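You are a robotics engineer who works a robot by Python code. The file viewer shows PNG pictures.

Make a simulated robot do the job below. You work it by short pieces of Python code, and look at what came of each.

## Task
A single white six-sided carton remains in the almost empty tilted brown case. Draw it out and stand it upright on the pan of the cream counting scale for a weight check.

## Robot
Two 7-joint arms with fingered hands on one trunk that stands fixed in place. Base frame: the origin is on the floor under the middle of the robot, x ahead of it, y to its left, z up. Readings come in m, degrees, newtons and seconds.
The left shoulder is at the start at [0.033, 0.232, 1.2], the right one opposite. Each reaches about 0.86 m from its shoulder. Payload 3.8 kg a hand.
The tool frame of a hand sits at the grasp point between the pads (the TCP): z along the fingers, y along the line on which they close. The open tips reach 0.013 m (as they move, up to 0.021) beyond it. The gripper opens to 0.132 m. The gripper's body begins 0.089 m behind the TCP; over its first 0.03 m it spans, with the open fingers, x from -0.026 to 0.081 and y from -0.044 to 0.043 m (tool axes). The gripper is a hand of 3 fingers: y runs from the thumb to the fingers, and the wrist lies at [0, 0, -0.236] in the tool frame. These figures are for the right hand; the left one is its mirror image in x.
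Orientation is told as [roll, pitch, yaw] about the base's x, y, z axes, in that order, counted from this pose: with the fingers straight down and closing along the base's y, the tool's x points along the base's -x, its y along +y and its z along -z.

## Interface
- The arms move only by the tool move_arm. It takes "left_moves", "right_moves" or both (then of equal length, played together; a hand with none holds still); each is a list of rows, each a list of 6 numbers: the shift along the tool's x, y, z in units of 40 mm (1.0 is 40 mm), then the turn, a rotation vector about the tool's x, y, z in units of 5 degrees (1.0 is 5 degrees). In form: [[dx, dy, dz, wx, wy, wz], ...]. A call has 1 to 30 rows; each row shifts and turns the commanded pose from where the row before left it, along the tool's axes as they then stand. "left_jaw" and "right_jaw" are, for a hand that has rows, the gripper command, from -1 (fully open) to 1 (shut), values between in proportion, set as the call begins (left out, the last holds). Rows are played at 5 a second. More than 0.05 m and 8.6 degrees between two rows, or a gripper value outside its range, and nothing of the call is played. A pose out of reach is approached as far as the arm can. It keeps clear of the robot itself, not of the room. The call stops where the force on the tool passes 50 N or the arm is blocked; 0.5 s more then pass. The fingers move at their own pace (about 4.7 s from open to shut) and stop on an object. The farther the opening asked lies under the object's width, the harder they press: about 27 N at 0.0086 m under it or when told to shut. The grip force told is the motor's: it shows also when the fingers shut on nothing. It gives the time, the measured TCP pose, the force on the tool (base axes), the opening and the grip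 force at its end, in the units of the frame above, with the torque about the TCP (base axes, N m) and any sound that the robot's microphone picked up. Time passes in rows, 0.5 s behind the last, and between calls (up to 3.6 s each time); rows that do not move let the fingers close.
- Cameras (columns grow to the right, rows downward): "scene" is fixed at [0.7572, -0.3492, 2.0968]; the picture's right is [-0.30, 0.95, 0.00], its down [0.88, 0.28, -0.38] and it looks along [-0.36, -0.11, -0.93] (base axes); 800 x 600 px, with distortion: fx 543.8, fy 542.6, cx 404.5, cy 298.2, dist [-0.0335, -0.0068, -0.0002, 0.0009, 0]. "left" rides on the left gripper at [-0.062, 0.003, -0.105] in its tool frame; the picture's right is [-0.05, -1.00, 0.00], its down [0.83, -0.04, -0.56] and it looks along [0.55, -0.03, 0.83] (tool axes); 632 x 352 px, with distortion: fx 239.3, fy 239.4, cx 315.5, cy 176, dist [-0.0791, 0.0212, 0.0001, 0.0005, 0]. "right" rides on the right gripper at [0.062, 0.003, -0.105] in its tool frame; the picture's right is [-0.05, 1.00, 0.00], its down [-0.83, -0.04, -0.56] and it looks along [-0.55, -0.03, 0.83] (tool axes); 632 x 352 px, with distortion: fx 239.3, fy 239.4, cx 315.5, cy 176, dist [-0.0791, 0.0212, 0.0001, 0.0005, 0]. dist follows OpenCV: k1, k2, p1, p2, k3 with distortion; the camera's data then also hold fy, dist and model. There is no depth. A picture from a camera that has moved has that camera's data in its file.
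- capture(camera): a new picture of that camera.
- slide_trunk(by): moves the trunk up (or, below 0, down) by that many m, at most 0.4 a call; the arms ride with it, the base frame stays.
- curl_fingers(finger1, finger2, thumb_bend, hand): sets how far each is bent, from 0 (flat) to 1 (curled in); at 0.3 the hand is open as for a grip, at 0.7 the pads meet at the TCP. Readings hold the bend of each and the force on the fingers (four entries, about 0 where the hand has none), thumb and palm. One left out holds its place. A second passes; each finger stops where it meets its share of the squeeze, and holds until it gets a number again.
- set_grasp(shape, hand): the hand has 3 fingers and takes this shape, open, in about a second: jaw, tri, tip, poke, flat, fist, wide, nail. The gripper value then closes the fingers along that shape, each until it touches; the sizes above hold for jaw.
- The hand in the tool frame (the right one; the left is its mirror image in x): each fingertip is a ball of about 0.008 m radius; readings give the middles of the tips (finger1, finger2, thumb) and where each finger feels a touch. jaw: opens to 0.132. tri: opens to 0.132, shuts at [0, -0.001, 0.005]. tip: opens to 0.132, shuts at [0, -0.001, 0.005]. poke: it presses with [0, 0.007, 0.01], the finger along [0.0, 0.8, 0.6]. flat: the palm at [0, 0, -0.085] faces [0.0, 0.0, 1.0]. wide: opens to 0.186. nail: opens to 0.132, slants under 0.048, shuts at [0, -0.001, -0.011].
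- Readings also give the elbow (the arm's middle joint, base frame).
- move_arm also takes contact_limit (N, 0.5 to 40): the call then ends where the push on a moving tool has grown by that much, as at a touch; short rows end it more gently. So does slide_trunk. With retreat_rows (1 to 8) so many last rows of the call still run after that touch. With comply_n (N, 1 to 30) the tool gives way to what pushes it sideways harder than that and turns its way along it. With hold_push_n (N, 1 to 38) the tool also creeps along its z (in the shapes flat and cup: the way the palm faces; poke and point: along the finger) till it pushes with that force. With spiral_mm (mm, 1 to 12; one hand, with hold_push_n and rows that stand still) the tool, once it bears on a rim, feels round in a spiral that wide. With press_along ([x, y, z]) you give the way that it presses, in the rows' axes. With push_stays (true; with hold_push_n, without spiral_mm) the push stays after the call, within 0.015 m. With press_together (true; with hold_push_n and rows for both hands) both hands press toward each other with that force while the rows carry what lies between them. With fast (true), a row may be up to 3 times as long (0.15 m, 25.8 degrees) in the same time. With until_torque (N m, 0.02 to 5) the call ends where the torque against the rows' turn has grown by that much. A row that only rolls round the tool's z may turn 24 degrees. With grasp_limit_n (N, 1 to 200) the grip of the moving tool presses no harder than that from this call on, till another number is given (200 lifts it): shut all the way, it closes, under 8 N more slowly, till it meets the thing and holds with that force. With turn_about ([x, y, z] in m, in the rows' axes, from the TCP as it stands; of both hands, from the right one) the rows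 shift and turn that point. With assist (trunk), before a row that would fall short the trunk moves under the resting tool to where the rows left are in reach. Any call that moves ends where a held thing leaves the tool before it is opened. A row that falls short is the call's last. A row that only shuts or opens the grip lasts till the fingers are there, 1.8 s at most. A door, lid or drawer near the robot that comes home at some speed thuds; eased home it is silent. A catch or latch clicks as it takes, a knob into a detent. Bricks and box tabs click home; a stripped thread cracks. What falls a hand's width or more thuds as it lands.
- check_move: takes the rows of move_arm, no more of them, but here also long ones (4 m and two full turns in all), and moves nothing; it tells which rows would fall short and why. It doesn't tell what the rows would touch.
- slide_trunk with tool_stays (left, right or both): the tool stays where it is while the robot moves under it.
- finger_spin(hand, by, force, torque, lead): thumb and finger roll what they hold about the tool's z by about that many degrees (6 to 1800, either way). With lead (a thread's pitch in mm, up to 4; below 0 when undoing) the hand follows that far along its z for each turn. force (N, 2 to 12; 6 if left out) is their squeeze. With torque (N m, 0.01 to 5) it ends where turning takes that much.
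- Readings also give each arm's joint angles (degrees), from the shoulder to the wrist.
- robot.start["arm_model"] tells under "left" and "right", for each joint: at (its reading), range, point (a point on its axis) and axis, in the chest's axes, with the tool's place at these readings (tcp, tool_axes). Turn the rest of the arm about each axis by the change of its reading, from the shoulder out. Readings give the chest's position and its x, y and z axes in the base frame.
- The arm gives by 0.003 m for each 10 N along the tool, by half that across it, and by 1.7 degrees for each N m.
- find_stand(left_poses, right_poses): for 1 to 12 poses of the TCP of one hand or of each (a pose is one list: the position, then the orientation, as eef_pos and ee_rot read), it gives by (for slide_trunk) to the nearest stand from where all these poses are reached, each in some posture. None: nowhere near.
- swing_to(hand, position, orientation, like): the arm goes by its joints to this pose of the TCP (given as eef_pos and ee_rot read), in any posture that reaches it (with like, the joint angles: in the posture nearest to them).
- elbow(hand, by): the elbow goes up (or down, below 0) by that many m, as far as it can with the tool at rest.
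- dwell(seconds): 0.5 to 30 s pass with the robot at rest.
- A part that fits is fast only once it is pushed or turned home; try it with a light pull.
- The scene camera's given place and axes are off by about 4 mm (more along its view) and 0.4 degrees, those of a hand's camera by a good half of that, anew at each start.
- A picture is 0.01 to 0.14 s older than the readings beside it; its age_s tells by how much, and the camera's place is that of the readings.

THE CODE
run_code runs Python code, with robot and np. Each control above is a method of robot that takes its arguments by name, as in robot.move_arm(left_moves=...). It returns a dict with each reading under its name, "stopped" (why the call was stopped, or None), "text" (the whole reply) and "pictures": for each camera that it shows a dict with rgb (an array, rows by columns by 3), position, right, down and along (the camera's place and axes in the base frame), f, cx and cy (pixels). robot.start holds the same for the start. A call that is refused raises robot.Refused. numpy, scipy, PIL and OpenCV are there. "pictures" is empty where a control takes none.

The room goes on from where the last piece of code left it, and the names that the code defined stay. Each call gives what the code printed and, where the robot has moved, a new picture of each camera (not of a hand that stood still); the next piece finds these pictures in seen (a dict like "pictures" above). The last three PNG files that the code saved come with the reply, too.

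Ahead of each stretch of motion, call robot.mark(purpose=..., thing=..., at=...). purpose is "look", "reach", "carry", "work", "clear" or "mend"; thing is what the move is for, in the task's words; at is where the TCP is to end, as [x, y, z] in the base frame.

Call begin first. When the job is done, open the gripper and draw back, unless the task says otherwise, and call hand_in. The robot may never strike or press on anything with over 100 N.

Request:
begin()

```text
The code runs in /workdir/runs/start0.
time_s: 0.0
left_eef_pos: [0.3026, -0.0296, 1.3476]
left_ee_rot: [-0.1, -0.1, 0.2]
left_force: [-0.9, 0.6, -0.1]
left_moment: [-0.04, -0.04, 0.0]
left_grip_width: 0.1321
left_grasp_force: 0.2
left_shape: jaw
left_bend: [0.3, 0.3, 0.3]
left_finger forces: [0.0, 0.0, 0.0, 0.1, 0.0, 0.0]
left_fingertips: [[-0.0127, 0.0742, 0.0051], [0.0126, 0.0741, 0.0045], [-0.0004, -0.0743, 0.0036]]
left_joint angles: [145.6, 36.0, -67.1, 71.8, -46.6, 115.2, -6.6]
left_elbow: [0.2493, 0.2273, 1.4363]
right_eef_pos: [0.2866, -0.3325, 1.374]
right_ee_rot: [0.0, 0.0, 0.1]
right_force: [0.2, -0.2, 0.0]
right_moment: [0.01, -0.01, 0.0]
right_grip_width: 0.1319
right_grasp_force: 0.0
right_shape: jaw
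right_bend: [0.3, 0.3, 0.3]
right_finger forces: [0.0, 0.0, 0.0, 0.1, 0.0, 0.0]
right_fingertips: [[0.0115, 0.0739, 0.0045], [-0.0112, 0.0735, 0.0056], [-0.0005, -0.075, 0.0036]]
right_joint angles: [164.0, 4.4, 100.6, 86.7, 35.2, 115.2, 22.1]
right_elbow: [0.1749, -0.0987, 1.4613]
trunk travel left (down, up): [-0.467, 0.015]
chest position: [-0.004, 0.0004, 1.1718]
chest axes: [[0.9814, 0.0, -0.1921], [0.0, 1.0, 0.0], [0.1921, 0.0, 0.9814]]
at 0 s; pictures: scene, right, left
```

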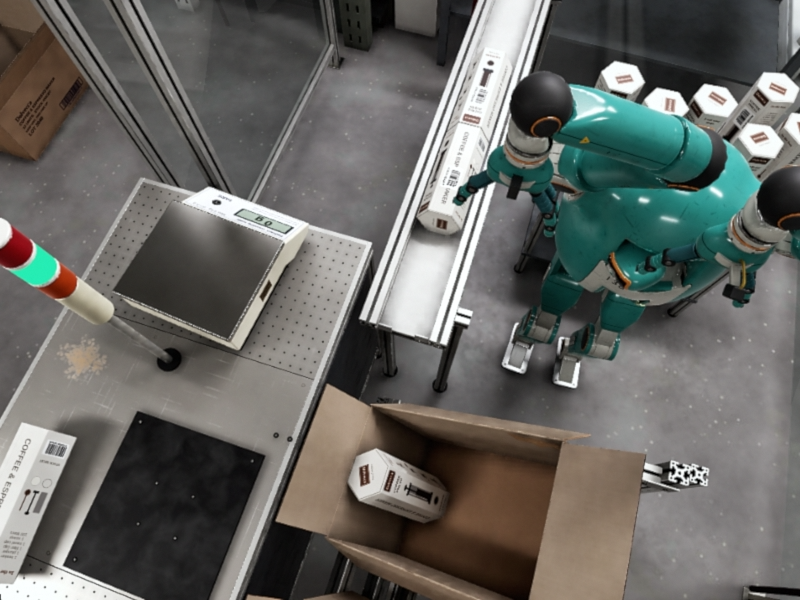

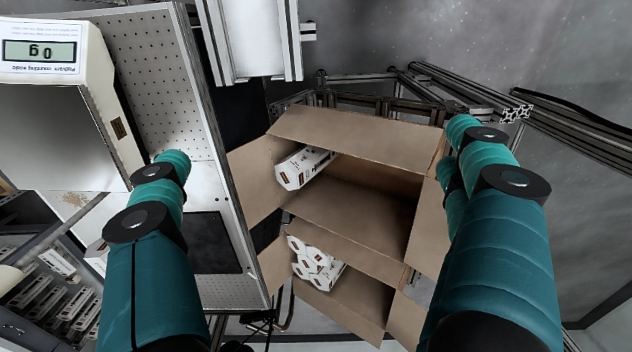

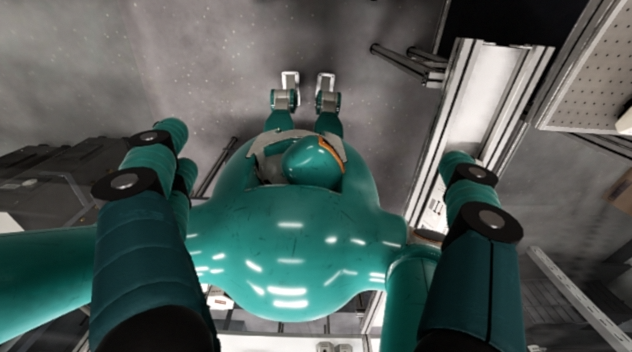

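```python
import cv2, json
from PIL import Image
S=robot.start
print(S.keys())
for k,v in S['pictures'].items():
    print(k,{a:b for a,b in v.items() if a!='rgb'})
print(S['arm_model'])
P0=S['pictures']
def save(img,name,box=None,s=3):
    if box: img=img[box[1]:box[3],box[0]:box[2]]
    Image.fromarray(cv2.resize(np.ascontiguousarray(img),None,fx=s,fy=s,interpolation=cv2.INTER_CUBIC)).save(name)
save(P0['scene']['rgb'],'a.png',(260,360,660,600),4)
save(P0['right']['rgb'],'b.png',(210,80,480,352),5)
save(P0['scene']['rgb'],'c.png',(60,150,400,400),4)
```

```text
dict_keys(['stopped', 'text', 'time_s', 'left_eef_pos', 'left_ee_rot', 'left_force', 'left_moment', 'left_grip_width', 'left_grasp_force', 'left_shape', 'left_bend', 'left_finger forces', 'left_fingertips', 'left_joint angles', 'left_elbow', 'right_eef_pos', 'right_ee_rot', 'right_force', 'right_moment', 'right_grip_width', 'right_grasp_force', 'right_shape', 'right_bend', 'right_finger forces', 'right_fingertips', 'right_joint angles', 'right_elbow', 'trunk travel left (down, up)', 'chest position', 'chest axes', 'pictures', 'arm_model'])
scene {'position': array([ 0.7572, -0.3492,  2.0968]), 'right': array([-0.3006,  0.9538,  0.    ]), 'down': array([ 0.8837,  0.2785, -0.3763]), 'along': array([-0.3589, -0.1131, -0.9265]), 'f': 543.8, 'cx': 404.5, 'cy': 298.2, 'fy': 542.6, 'dist': array([-0.0335, -0.0068, -0.0002,  0.0009,  0.    ]), 'model': 'radial', 'age_s': 0.048}
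right {'position': array([ 0.225 , -0.3285,  1.4772]), 'right': array([ 5.100e-02,  9.987e-01, -6.000e-04]), 'down': array([ 0.8301, -0.042 ,  0.5561]), 'along': array([ 0.5553, -0.0287, -0.8311]), 'f': 239.3, 'cx': 315.5, 'cy': 176.0, 'fy': 239.4, 'dist': array([-0.0791,  0.0212,  0.0001,  0.0005,  0.    ]), 'model': 'radial', 'age_s': 0.05}
left {'position': array([ 0.3635, -0.0261,  1.4537]), 'right': array([ 0.0544, -0.9986,  0.001 ]), 'down': array([-0.8309, -0.0447,  0.5545]), 'along': array([-0.5536, -0.0309, -0.8322]), 'f': 239.3, 'cx': 315.5, 'cy': 176.0, 'fy': 239.4, 'dist': array([-0.0791,  0.0212,  0.0001,  0.0005,  0.    ]), 'model': 'radial', 'age_s': 0.048}
{'left': {'at': [145.58, 35.99, -67.11, 71.84, -46.64, 115.16, -6.6], 'range': [[-66.0, 170.0], [-23.0, 147.0], [-147.0, 147.0], [2.0, 144.0], [-164.0, 164.0], [-115.0, 115.0], [-172.0, 172.0]], 'point': [[0.02, 0.1739, 0.0], [0.0315, 0.2319, 0.0356], [0.0833, 0.2394, 0.1169], [0.1995, 0.2281, 0.3123], [0.218, 0.1536, 0.3761], [0.2223, -0.0281, 0.4649], [0.2329, -0.0282, 0.411]], 'axis': [[0.0, -0.9553, -0.2955], [-0.8249, -0.167, 0.54], [-0.5351, -0.0771, -0.8413], [0.8308, -0.2284, -0.5075], [-0.0214, 0.8981, -0.4392], [0.9748, 0.1164, 0.1905], [-0.1921, 0.002, 0.9814]], 'slides': [False, False, False, False, False, False, False], 'tcp': [0.2677, -0.0286, 0.233], 'tool_axes': [[-0.9814, -0.0016, -0.1921], [-0.0011, 1.0, -0.0022], [0.1921, -0.002, -0.9814]]}, 'right': {'at': [164.04, 4.36, 100.59, 86.67, 35.2, 115.16, 22.06], 'range': [[-66.0, 170.0], [-23.0, 147.0], [-147.0, 147.0], [2.0, 144.0], [-164.0, 164.0], [-115.0, 115.0], [-172.0, 172.0]], 'point': [[0.02, -0.1739, 0.0], [0.0256, -0.2311, 0.0382], [0.0515, -0.1838, 0.1185], [0.1191, -0.0991, 0.3187], [0.1506, -0.1631, 0.3884], [0.2015, -0.3328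, 0.4861], [0.2121, -0.3328, 0.4321]], 'axis': [[0.0, -0.9553, 0.2955], [0.9614, -0.0813, -0.2627], [0.2681, 0.4891, 0.83], [0.9338, 0.0798, -0.3487], [0.2519, -0.8388, 0.4828], [0.9095, 0.3757, 0.1781], [0.1923, -0.0001, -0.9813]], 'slides': [False, False, False, False, False, False, False], 'tcp': [0.247, -0.3328, 0.2542], 'tool_axes': [[-0.9813, -0.0001, -0.1923], [-0.0001, 1.0, -0.0002], [0.1923, -0.0001, -0.9813]]}}
at 0 s; pictures: a.png, b.png, c.png
```

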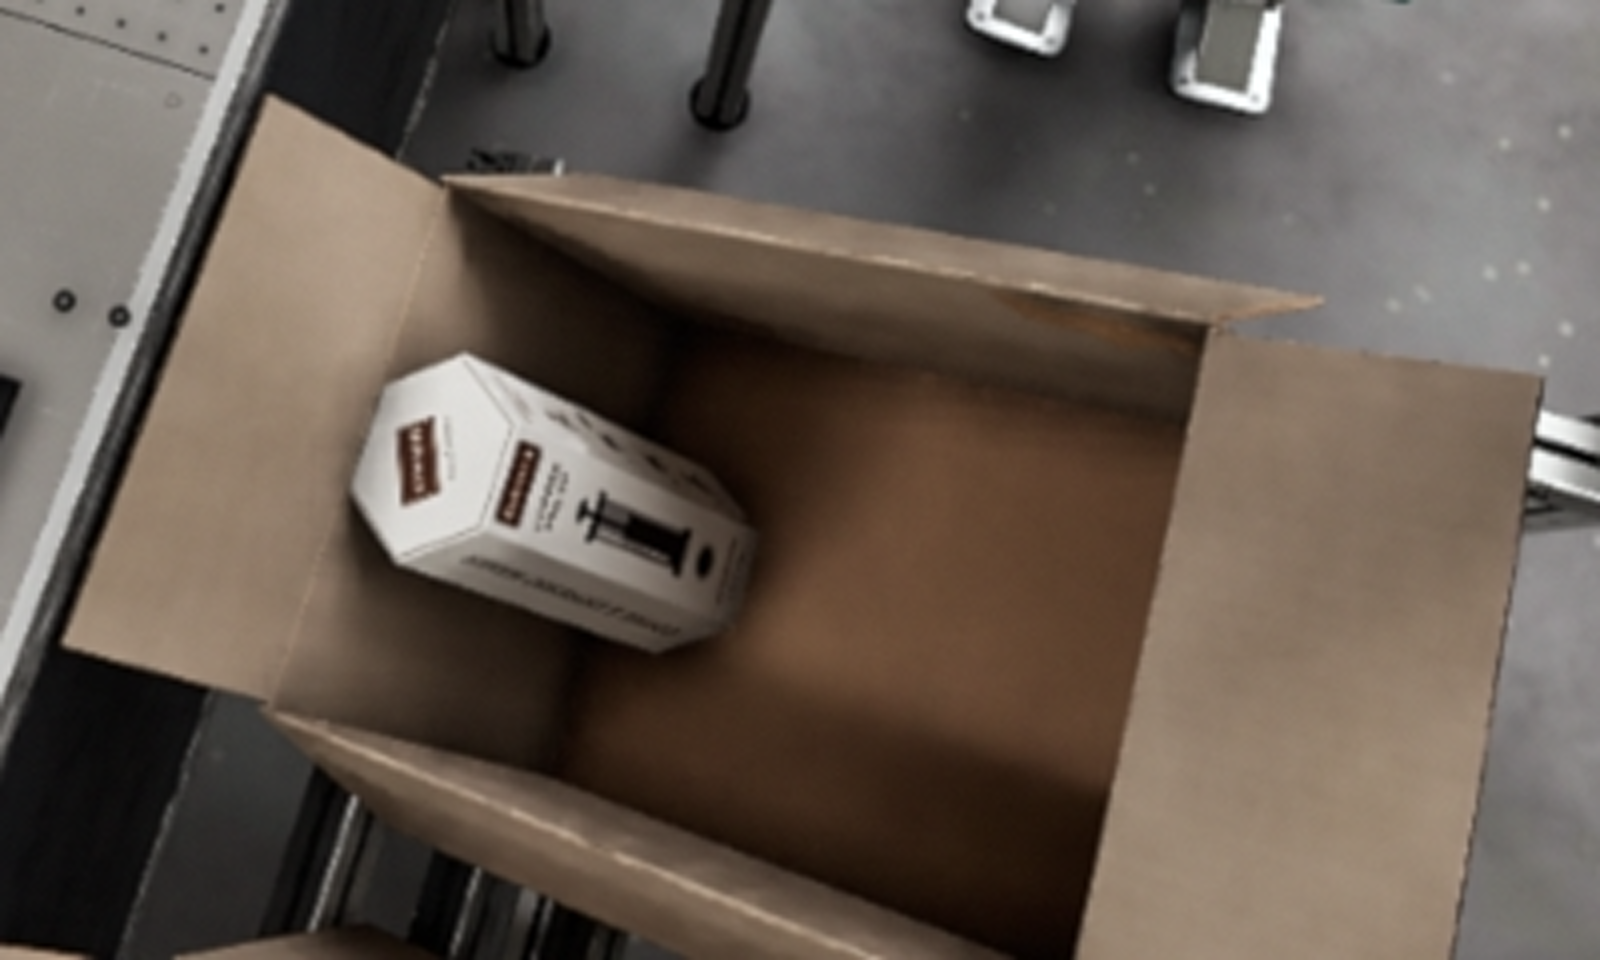

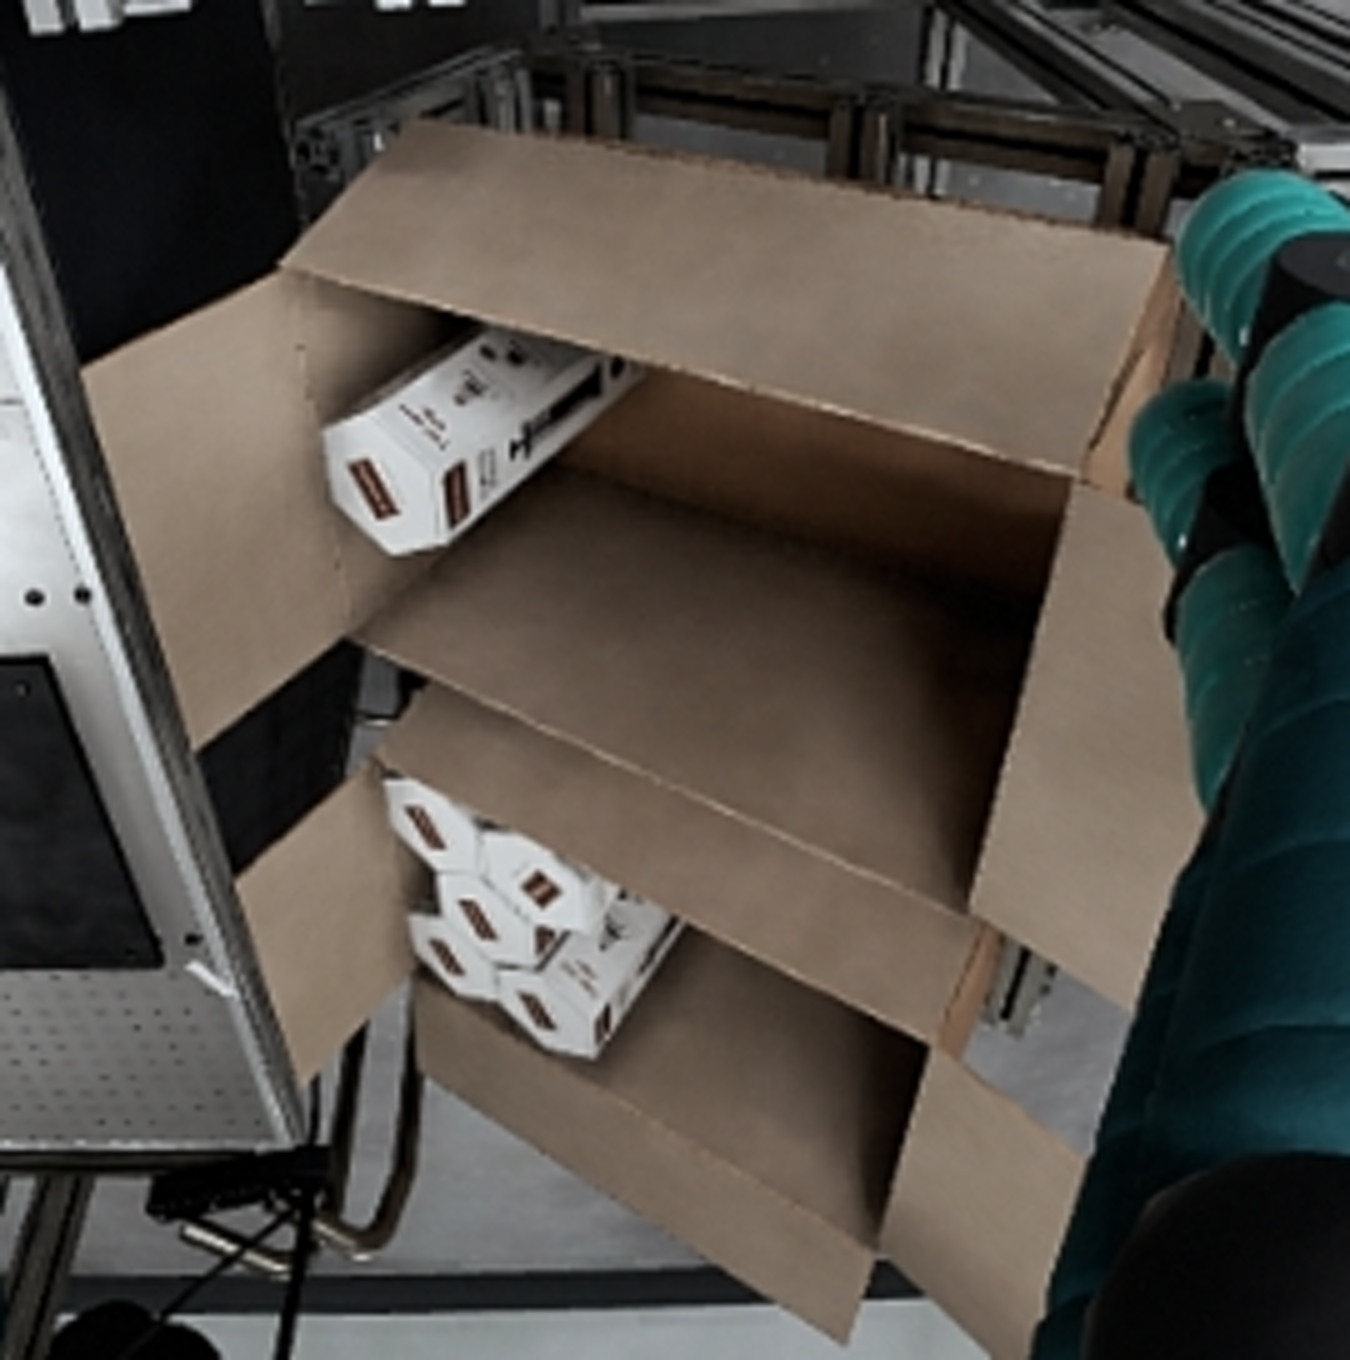

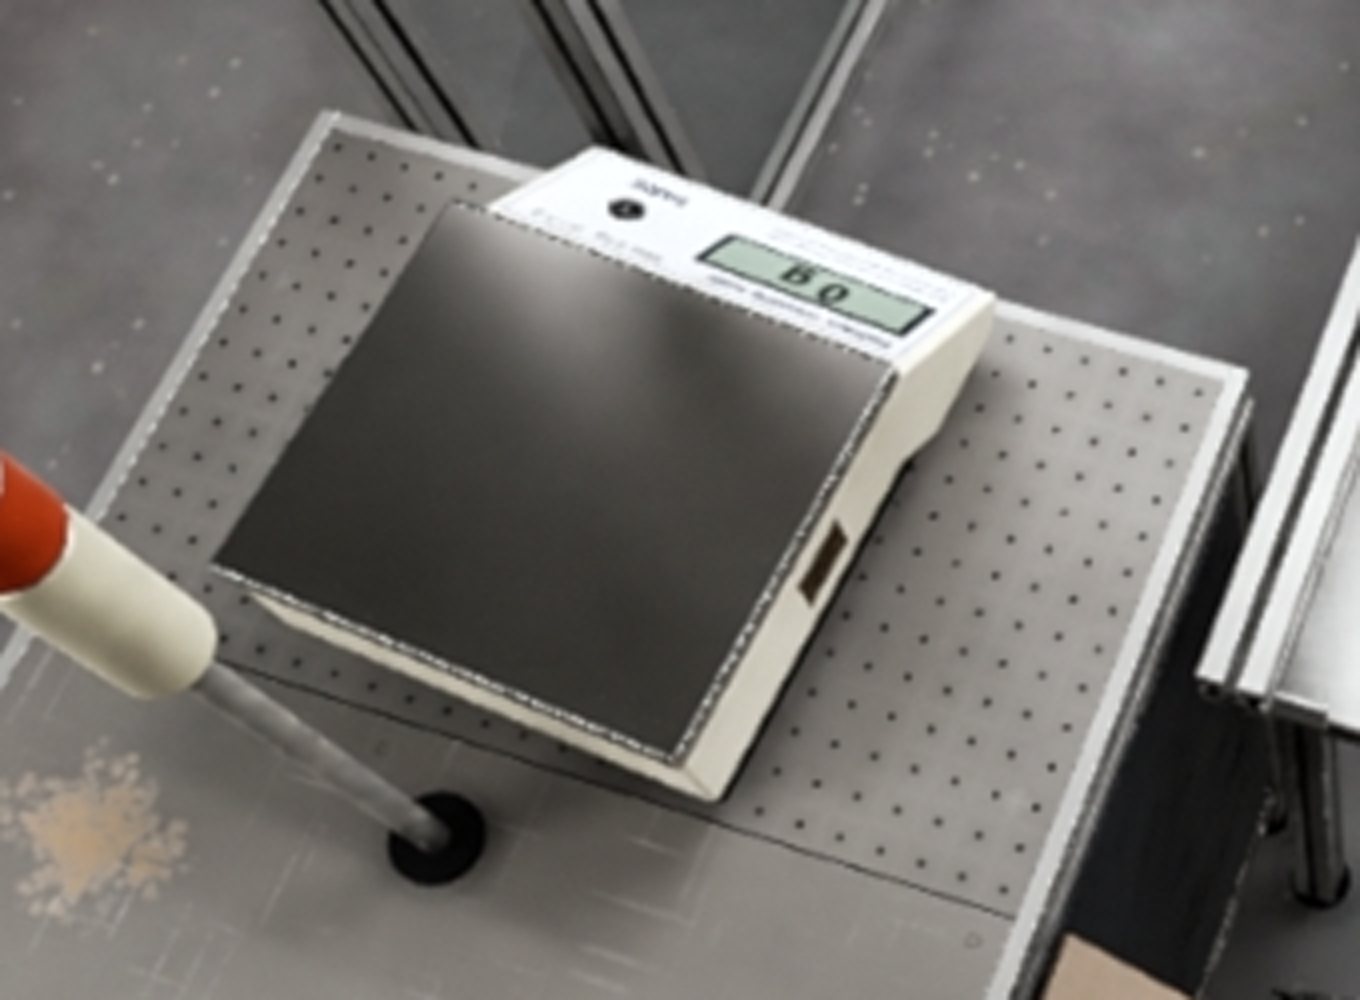

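```python
def ray(c,uv):
    K=np.array([[c['f'],0,c['cx']],[0,c['fy'],c['cy']],[0,0,1]])
    p=cv2.undistortPointsIter(np.array([[uv]],float),K,np.array(c['dist']),None,None,(3,100,1e-9))[0,0]
    d=c['right']*p[0]+c['down']*p[1]+c['along']
    return np.array(c['position']),d/np.linalg.norm(d)
def proj(c,X):
    X=np.atleast_2d(X)-c['position']
    Q=np.stack([X@c['right'],X@c['down'],X@c['along']],1)
    K=np.array([[c['f'],0,c['cx']],[0,c['fy'],c['cy']],[0,0,1]])
    return cv2.projectPoints(Q,np.zeros(3),np.zeros(3),K,np.array(c['dist']))[0][:,0]
def tri(*obs):
    A=np.zeros((3,3));b=np.zeros(3);rs=[ray(c,uv) for c,uv in obs]
    for o,d in rs:
        M=np.eye(3)-np.outer(d,d);A+=M;b+=M@o
    X=np.linalg.solve(A,b)
    return X,[round(float(np.linalg.norm(np.cross(X-o,d))),4) for o,d in rs]
def onz(c,uv,z):
    o,d=ray(c,uv);return o+d*(z-o[2])/d[2]
def un(box,s): return lambda u,v:(box[0]+(u+.5)/s-.5,box[1]+(v+.5)/s-.5)
A_=un((260,360),4);B_=un((210,80),5);C_=un((60,150),4)
np.set_printoptions(precision=4,suppress=True)
sc,rc=P0['scene'],P0['right']
hs=[(385,385),(465,353),(515,432),(485,525),(397,562),(352,487)]
hr=[(325,430),(383,420),(437,478),(443,543),(392,555),(330,495)]
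H=[]
for a,b in zip(hs,hr):
    X,e=tri((sc,A_(*a)),(rc,B_(*b)));H.append(X);print(X,e)
H=np.array(H);print(H.mean(0),np.linalg.svd(H-H.mean(0))[1:],np.linalg.norm(H-np.roll(H,1,0),axis=1))
for n,a,b in [('rim0',(445,182),(281,266)),('rim1',(1210,325),(1078,478)),('rim3',(272,708),(352,635)),('flap',(565,172),(410,123)),('flap',(1322,300),(1170,245))]:
    print(n,tri((sc,A_(*a)),(rc,B_(*b))))
save(rc['rgb'],'a.png',(0,0,260,260),5)
save(sc['rgb'],'b.png',(335,435,465,535),10)
save(rc['rgb'],'c.png',(260,130,350,200),14)
```

```text
[ 0.6609 -0.5001  0.7464] [0.0023, 0.0023]
[ 0.6325 -0.454   0.7841] [0.0054, 0.0054]
[ 0.6671 -0.4151  0.8058] [0.0013, 0.0013]
[ 0.7203 -0.4156  0.8077] [0.0011, 0.0011]
[ 0.7539 -0.4587  0.7747] [0.0013, 0.0013]
[ 0.7216 -0.503   0.7402] [0.0007, 0.0007]
[ 0.6927 -0.4577  0.7765] (array([0.1084, 0.1022, 0.0038]), array([[-0.3908,  0.7323,  0.5577],
       [-0.9199, -0.3316, -0.2091],
       [ 0.0318, -0.5948,  0.8032]])) [0.0611 0.066  0.0565 0.0532 0.0639 0.0647]
rim0 (array([ 0.5335, -0.5078,  0.7476]), [0.0006, 0.0006])
rim1 (array([ 0.5346, -0.098 ,  1.03  ]), [0.0036, 0.0036])
rim3 (array([ 0.8502, -0.5036,  0.7511]), [0.0005, 0.0005])
flap (array([ 0.4819, -0.4378,  0.617 ]), [0.0089, 0.0089])
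flap (array([ 0.4772, -0.0133,  0.9052]), [0.0041, 0.0041])
at 0 s; pictures: a.png, b.png, c.png
```

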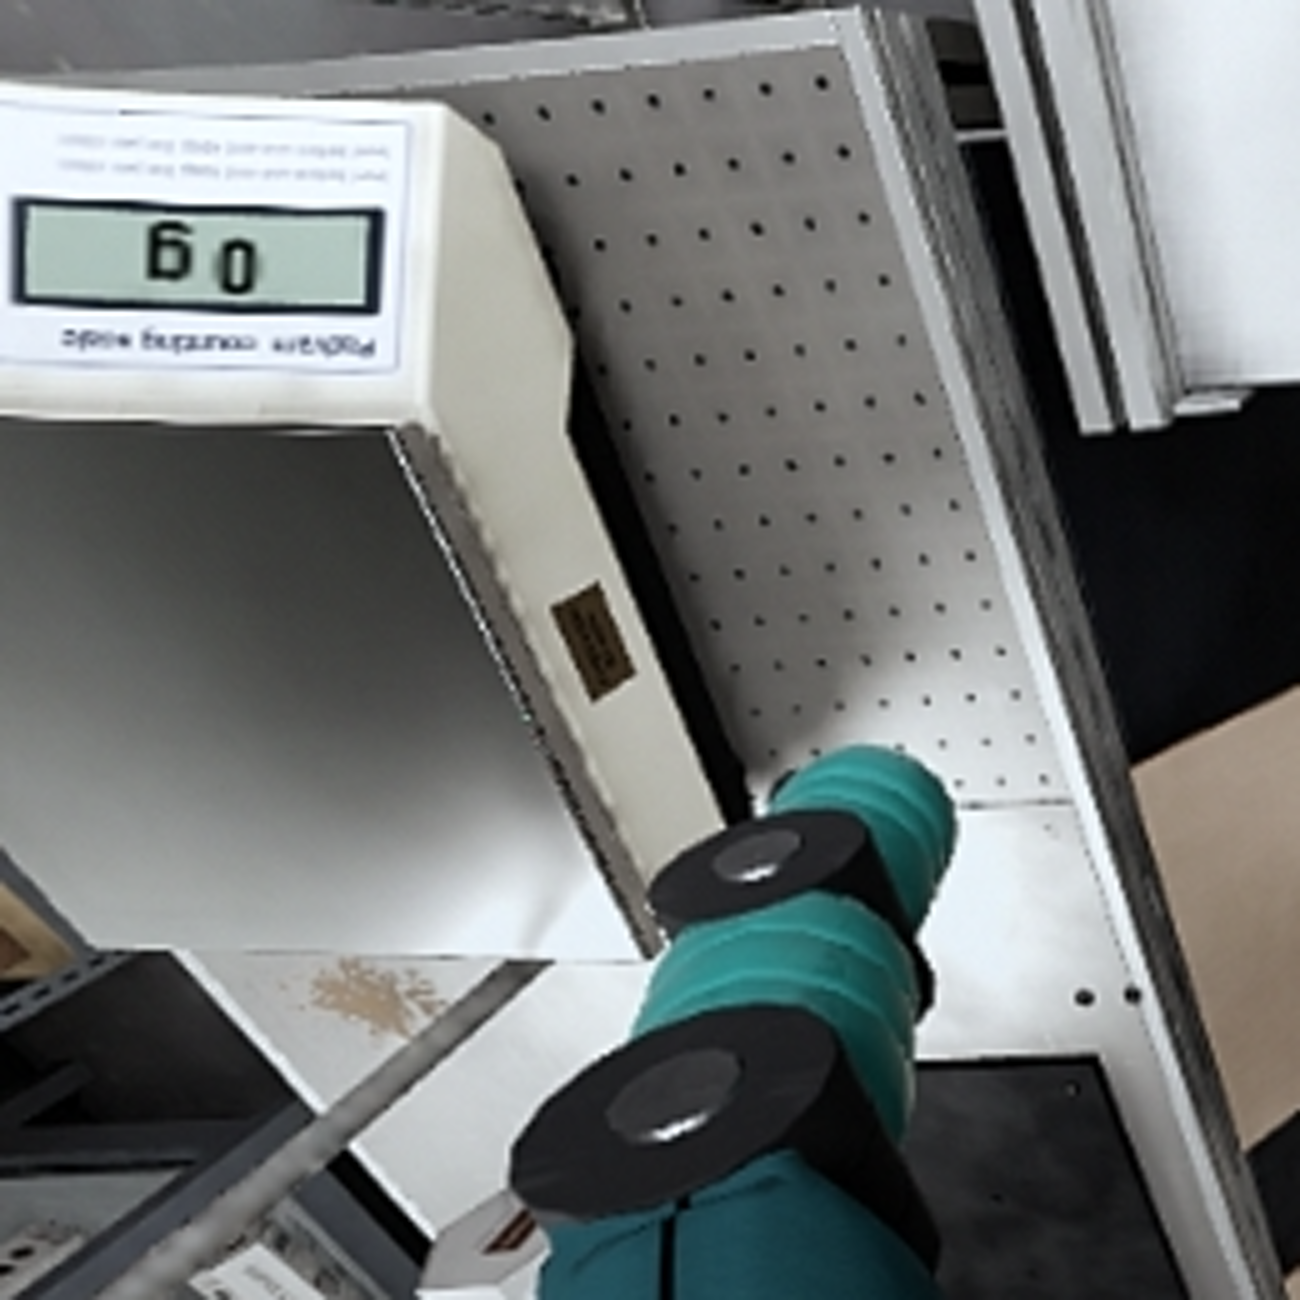

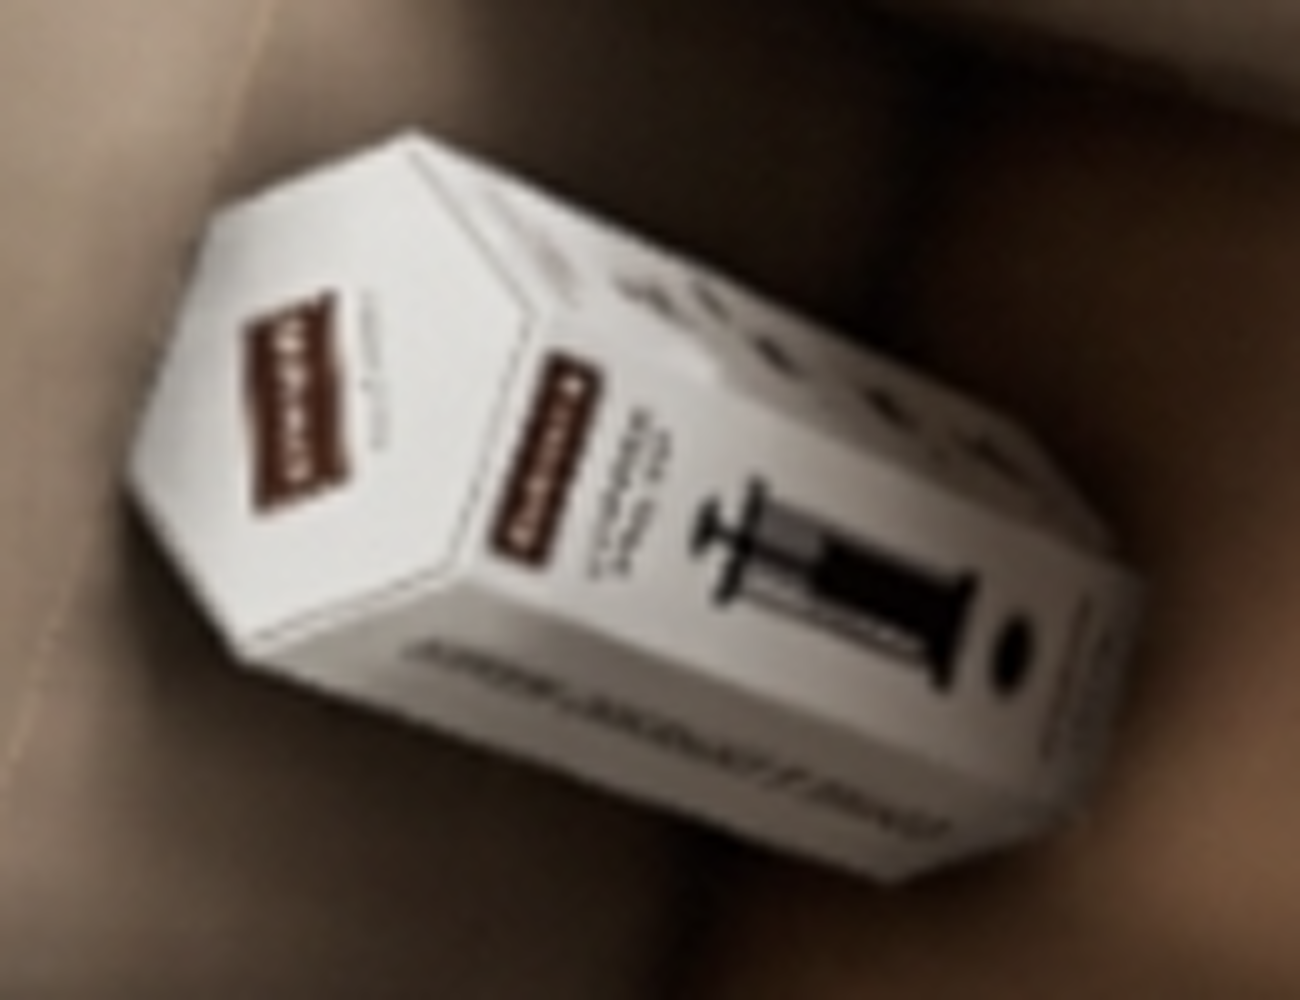

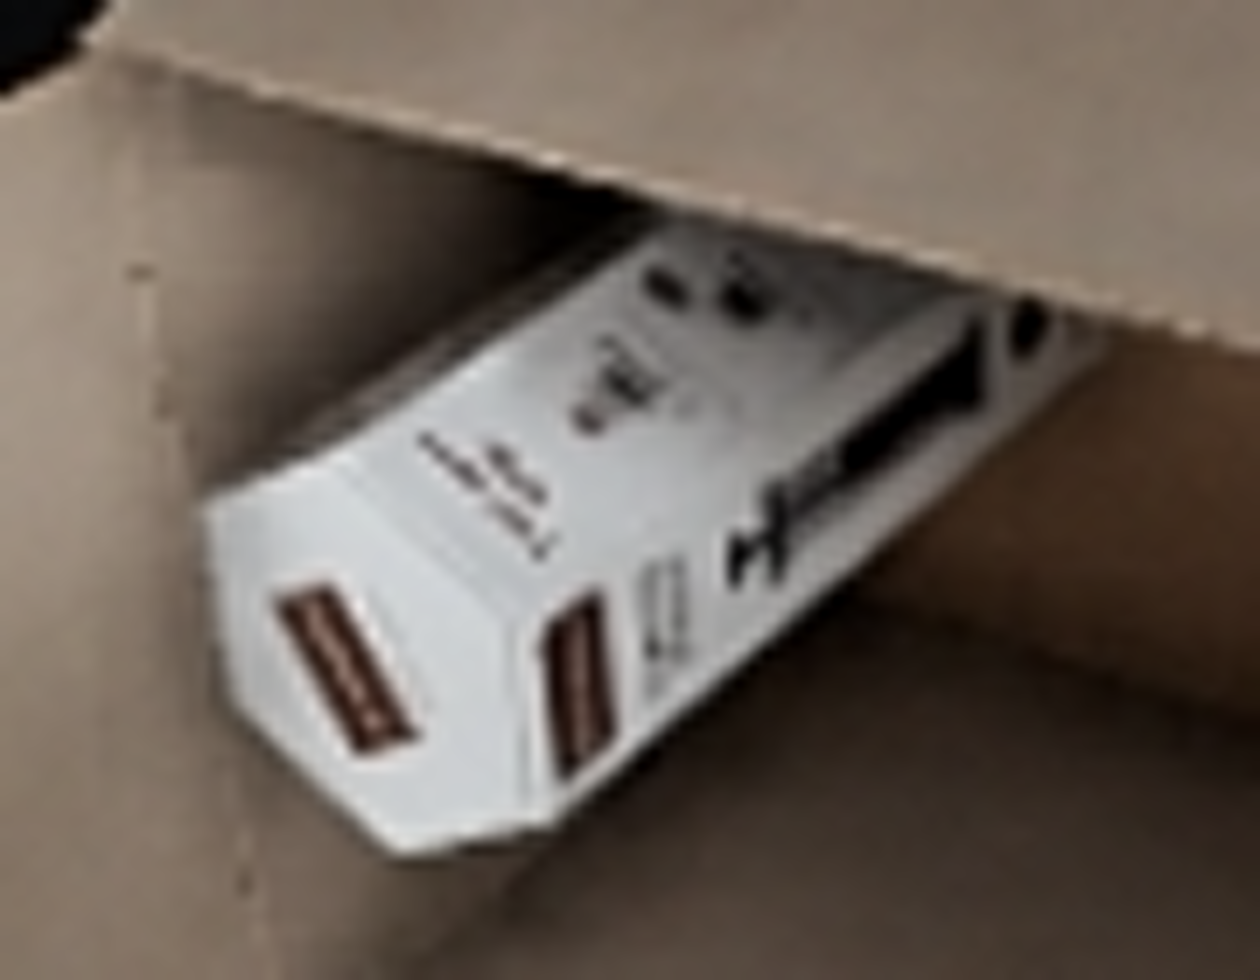

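```python
from scipy.optimize import least_squares
from scipy.spatial.transform import Rotation as Rot, Slerp
D_=un((335,435),10);E_=un((260,130),14);F_=un((0,0),5)
def hexpts(p):
    c=p[:3];R=Rot.from_rotvec(p[3:6]).as_matrix();r,L=p[6],p[7]
    ang=np.radians([240,180,120,60,0,300])
    T=c+(np.stack([r*np.cos(ang),r*np.sin(ang),0*ang],1))@R.T
    return np.vstack([T,T-L*R[:,2]])
obs=[(sc,0,D_(215,215)),(sc,1,D_(412,128)),(sc,2,D_(545,315)),(sc,3,D_(462,575)),(sc,4,D_(240,660)),(sc,5,D_(125,472)),
(sc,7,D_(1010,415)),(sc,8,D_(1143,580)),(sc,9,D_(1080,812)),(sc,10,D_(895,885)),
(rc,0,E_(203,510)),(rc,1,E_(345,455)),(rc,2,E_(525,612)),(rc,3,E_(548,825)),(rc,4,E_(398,857)),(rc,5,E_(228,700))]
def res(p):
    X=hexpts(p);return np.concatenate([proj(c,X[i])[0]-uv for c,i,uv in obs])
s=least_squares(res,[.69,-.457,.776,.6,0,0,.06,.25]);pc=s.x
print(pc,np.degrees(pc[3:6]),s.fun.round(1));print(hexpts(pc)); print(Rot.from_rotvec(pc[3:6]).as_matrix())
for n,a,b in [('pan near +y',(893,370),(390,432)),('pan far +y',(675,760),(645,958)),('table corner',(1247,370),(858,8)),('hole',(1199,392),(822,83)),('hole',(1003,889),(1044,779)),('lcd',(937,311),(385,208)),('lcd',(727,234),(15,197))]:
    print(n,tri((sc,C_(*a)),(rc,F_(*b))))
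print(tri((sc,A_(64,300)),(rc,F_(1084,997))),tri((sc,A_(119,316)),(rc,F_(1132,995))))
print('low flap',tri((sc,A_(62,642)),(rc,B_(185,755))))
```

```text
[ 0.6925 -0.459   0.7749  0.6121 -0.0045  0.0015  0.0615  0.2788] [35.0726 -0.2586  0.0873] [-0.4  0.5  0.6  0.8  0.4 -0.6  0.3  0.3  0.7 -0.1  0.1  0.2  0.5  0.5
  0.4 -0.2  0.3  0.2 -1.  -0.5 -0.6 -0.5 -0.8 -0.2 -0.6  0.5 -0.6  0.
 -0.4 -0.   0.   0.1]
[[ 0.6619 -0.5026  0.7441]
 [ 0.631  -0.459   0.7746]
 [ 0.6616 -0.4154  0.8053]
 [ 0.7231 -0.4154  0.8056]
 [ 0.754  -0.459   0.7752]
 [ 0.7234 -0.5026  0.7444]
 [ 0.6629 -0.3423  0.5159]
 [ 0.6321 -0.2988  0.5464]
 [ 0.6627 -0.2552  0.5771]
 [ 0.7241 -0.2552  0.5774]
 [ 0.755  -0.2988  0.547 ]
 [ 0.7244 -0.3423  0.5162]]
[[ 1.     -0.0028 -0.0038]
 [ 0.0001  0.8184 -0.5746]
 [ 0.0047  0.5746  0.8184]]
pan near +y (array([ 0.2962, -0.7775,  1.0345]), [0.003, 0.003])
pan far +y (array([ 0.5414, -0.7974,  1.0362]), [0.002, 0.002])
table corner (array([ 0.1695, -0.6222,  0.8917]), [0.0017, 0.0017])
hole (array([ 0.1944, -0.6451,  0.895 ]), [0.002, 0.002])
hole (array([ 0.5282, -0.6448,  0.8969]), [0.0002, 0.0002])
lcd (array([ 0.2251, -0.7924,  0.972 ]), [0.0027, 0.0027])
lcd (array([ 0.2144, -0.9325,  0.9726]), [0.0019, 0.0019])
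(array([ 0.6822, -0.6653,  0.8995]), [0.0002, 0.0002]) (array([ 0.6811, -0.6334,  0.9006]), [0.0003, 0.0003])
low flap (array([ 0.8443, -0.6056,  0.8826]), [0.0013, 0.0013])
at 0 s; pictures: none, as the robot has not moved
```

```python
pan=np.array([onz(sc,C_(*p),1.0355) for p in [(893,370),(675,760),(212,563),(455,203)]]);print(pan,pan.mean(0))
print('lamp base',onz(sc,C_(436,838),0.9))
R0=np.diag([-1.,1,-1])
def rpy(R): return Rot.from_matrix(R@R0.T).as_euler('xyz',degrees=True)
def Rof(e): return Rot.from_euler('xyz',e,degrees=True).as_matrix()@R0
Rc=Rot.from_rotvec(pc[3:6]).as_matrix();ct=pc[:3].copy()
def toolR(h,a,phi,up):
    f=np.radians(phi);z=np.cos(f)*h-np.sin(f)*a;u=np.sin(f)*h+np.cos(f)*a
    x=u*up;return np.stack([x,np.cross(z,x),z],1)
def pose(p,R): return [float(v) for v in list(p)+list(rpy(R))]
hg=Rc@np.array([.5,-.866,0]);hg/=np.linalg.norm(hg);ag=Rc[:,2]
for up in (1,-1):
  for phi in (20,30,40,50):
    Rg=toolR(hg,ag,phi,up);pg=ct-0.05*ag
    hp=np.array([np.cos(np.radians(-62)),np.sin(np.radians(-62)),0])
    Rp=toolR(hp,np.array([0,0,1.]),phi,up);pp=np.array([0.40,-0.91,1.0355+.229])
    r1=robot.find_stand(right_poses=[pose(pg,Rg)]);r2=robot.find_stand(right_poses=[pose(pp,Rp)])
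    print(up,phi,r1['text'],'|',r2['text'])
```

```text
[[ 0.2992 -0.7747  1.0355]
 [ 0.5425 -0.7959  1.0355]
 [ 0.517  -1.0812  1.0355]
 [ 0.2741 -1.0575  1.0355]] [ 0.4082 -0.9273  1.0355]
lamp base [ 0.5999 -0.9652  0.9   ]
1 20 by: -0.2 | by: 0.0
1 30 by: -0.3 | by: None
1 40 by: -0.3 | by: None
1 50 by: -0.3 | by: None
-1 20 by: -0.2 | by: 0.0
-1 30 by: -0.3 | by: None
-1 40 by: -0.3 | by: None
-1 50 by: -0.3 | by: None
at 0 s; pictures: scene
```

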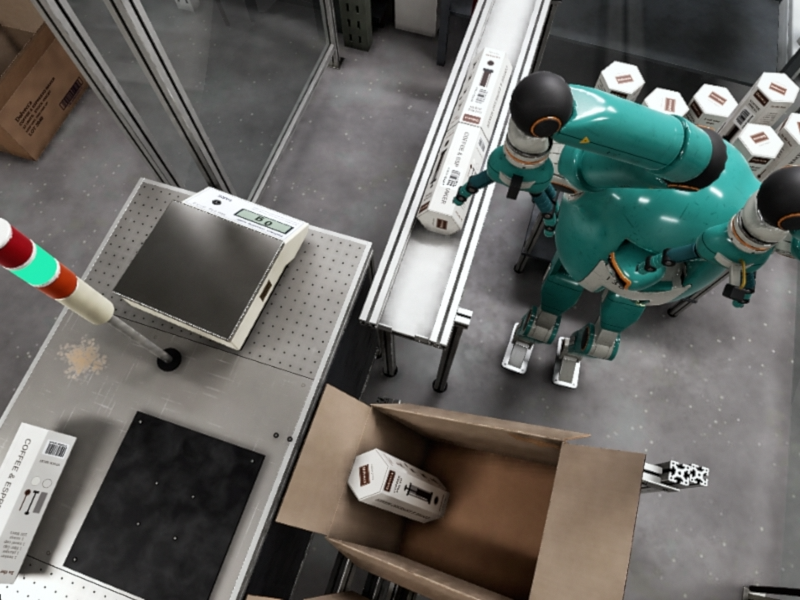

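```python
AM=S['arm_model']
def fk(q,hand='right',chest=None):
    m=AM[hand];R=np.eye(3);t=np.zeros(3);pts=[]
    for i in range(7):
        p=np.array(m['point'][i]);ax=np.array(m['axis'][i]);ax=ax/np.linalg.norm(ax)
        pts.append(R@p+t)
        Ri=Rot.from_rotvec(ax*np.radians(q[i]-m['at'][i])).as_matrix()
        t=R@(p-Ri@p)+t;R=R@Ri
    tcp=R@np.array(m['tcp'])+t;Rt=R@np.array(m['tool_axes']).T
    cp,cR=chest
    return cR@tcp+cp,cR@Rt,np.array(pts)@cR.T+cp
def chest_of(r): return np.array(r['chest position']),np.array(r['chest axes']).T
ch0=chest_of(S)
p,R,pts=fk(S['right_joint angles'],'right',ch0);print(p,R,pts,np.linalg.norm(np.diff(pts,axis=0),axis=1))
print(fk([0]*7,'right',(np.zeros(3),np.eye(3))))
Z=np.array([0,0,1.])
def hd(a): return np.array([np.cos(np.radians(a)),np.sin(np.radians(a)),0])
for phi in (15,20,25,30,35,40):
  out=[]
  for xy in [(.408,-.927),(.40,-.91),(.39,-.895),(.38,-.88),(.37,-.865)]:
    out.append(robot.find_stand(right_poses=[pose([*xy,1.0355+.229],toolR(hd(-62),Z,phi,1))])['by'])
  print(phi,out)
for phi in (10,15,20,25,30,35,40):
  print(phi,[robot.find_stand(right_poses=[pose(ct-d*ag,toolR(hg,ag,phi,1))])['by'] for d in (.08,.05,0,-.05,-.1,-.2)])
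```

```text
[ 0.2872 -0.3324  1.3735] [[-1.      0.0012 -0.0008]
 [ 0.0012  1.      0.0016]
 [ 0.0008  0.0016 -1.    ]] [[ 0.0156 -0.1735  1.168 ]
 [ 0.0285 -0.2307  1.2044]
 [ 0.0694 -0.1835  1.2782]
 [ 0.1743 -0.0989  1.4617]
 [ 0.2187 -0.163   1.5239]
 [ 0.2873 -0.3329  1.6098]
 [ 0.2873 -0.3328  1.5548]] [0.069  0.0967 0.2277 0.0997 0.2023 0.055 ]
(array([ 0.0202, -0.2431, -0.8563]), array([[ 0.0001,  1.    ,  0.0002],
       [ 1.    , -0.0001, -0.0002],
       [-0.0002,  0.0001, -1.    ]]), array([[ 0.02  , -0.1739,  0.    ],
       [ 0.02  , -0.2429,  0.    ],
       [ 0.02  , -0.2429, -0.0967],
       [ 0.0496, -0.243 , -0.3224],
       [ 0.0201, -0.243 , -0.4177],
       [ 0.0201, -0.243 , -0.62  ],
       [ 0.0201, -0.243 , -0.675 ]]))
15 [0.0, 0.0, 0.0, 0.0, 0.0]
20 [0.0, 0.0, 0.0, 0.0, 0.0]
25 [None, 0.0, 0.0, 0.0, 0.0]
30 [None, None, 0.0, 0.0, 0.0]
35 [None, None, None, 0.0, 0.0]
40 [None, None, None, None, 0.0]
10 [-0.2, -0.2, -0.2, -0.2, -0.2, -0.2]
15 [-0.2, -0.2, -0.2, -0.2, -0.2, -0.2]
20 [-0.2, -0.2, -0.2, -0.2, -0.2, -0.1]
25 [-0.2, -0.2, -0.2, -0.3, -0.2, -0.1]
30 [-0.3, -0.3, -0.3, -0.3, -0.2, -0.1]
35 [-0.3, -0.3, -0.3, -0.3, -0.2, -0.1]
40 [-0.3, -0.3, -0.3, -0.2, -0.2, None]
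at 0 s; pictures: scene
```

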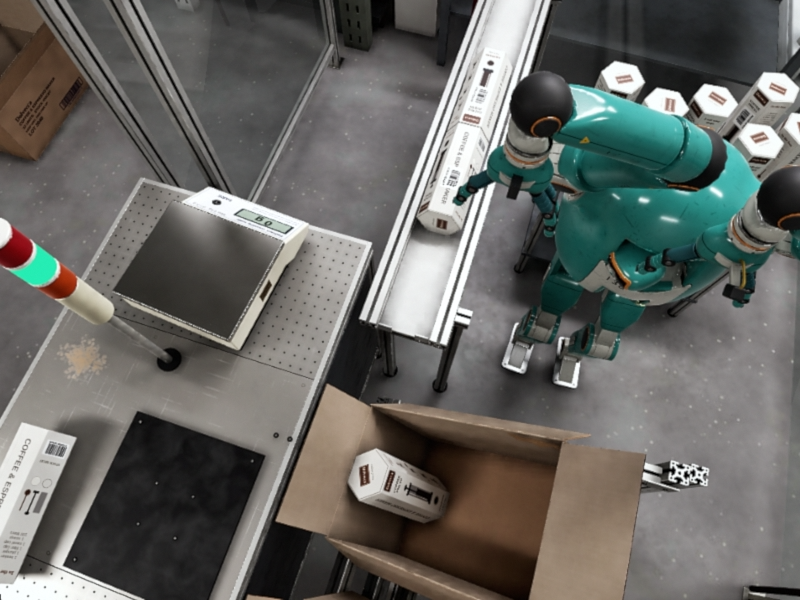

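```python
import time
def byw(w,d):
    x=np.cross([0,1,0.],d);x/=np.linalg.norm(x);R=np.stack([x,np.cross(d,x),d],1)
    return robot.find_stand(right_poses=[pose(w+0.236*d,R)])['by']
t0=time.time()
for el in (0,-20,-40,-60):
    d=np.array([np.cos(np.radians(el)),-0.2,np.sin(np.radians(el))]);d/=np.linalg.norm(d)
    o=np.array([0.03,-0.235,1.19])
    print(el,[(round(r,2),byw(o+r*d,d)) for r in np.arange(0.58,1.0,0.03)],time.time()-t0)
save(sc['rgb'],'a.png',(340,100,540,400),4)
save(rc['rgb'],'b.png',(170,0,340,110),7)
save(P0['left']['rgb'],'c.png',(360,0,632,260),5)
```

```text
code6:4: UserWarning: Gimbal lock detected. Setting third angle to zero since it is not possible to uniquely determine all angles.
  return robot.find_stand(right_poses=[pose(w+0.236*d,R)])['by']
0 [(np.float64(0.58), -0.1), (np.float64(0.61), -0.1), (np.float64(0.64), None), (np.float64(0.67), None), (np.float64(0.7), None), (np.float64(0.73), None), (np.float64(0.76), None), (np.float64(0.79), None), (np.float64(0.82), None), (np.float64(0.85), None), (np.float64(0.88), None), (np.float64(0.91), None), (np.float64(0.94), None), (np.float64(0.97), None), (np.float64(1.0), None)] 1.7772815227508545
-20 [(np.float64(0.58), -0.1), (np.float64(0.61), -0.3), (np.float64(0.64), -0.3), (np.float64(0.67), -0.3), (np.float64(0.7), -0.4), (np.float64(0.73), -0.4), (np.float64(0.76), None), (np.float64(0.79), None), (np.float64(0.82), None), (np.float64(0.85), None), (np.float64(0.88), None), (np.float64(0.91), None), (np.float64(0.94), None), (np.float64(0.97), None), (np.float64(1.0), None)] 3.4682488441467285
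-40 [(np.float64(0.58), -0.1), (np.float64(0.61), -0.2), (np.float64(0.64), -0.2), (np.float64(0.67), -0.2), (np.float64(0.7), -0.3), (np.float64(0.73), -0.3), (np.float64(0.76), -0.4), (np.float64(0.79), -0.4), (np.float64(0.82), -0.4), (np.float64(0.85), -0.4), (np.float64(0.88), -0.4), (np.float64(0.91), None), (np.float64(0.94), None), (np.float64(0.97), None), (np.float64(1.0), None)] 5.173119068145752
-60 [(np.float64(0.58), -0.1), (np.float64(0.61), -0.1), (np.float64(0.64), -0.2), (np.float64(0.67), -0.2), (np.float64(0.7), -0.2), (np.float64(0.73), -0.3), (np.float64(0.76), -0.3), (np.float64(0.79), -0.3), (np.float64(0.82), -0.4), (np.float64(0.85), -0.4), (np.float64(0.88), -0.4), (np.float64(0.91), -0.4), (np.float64(0.94), -0.4), (np.float64(0.97), -0.4), (np.float64(1.0), None)] 6.9721033573150635
at 0 s; pictures: scene, a.png, b.png, c.png
```

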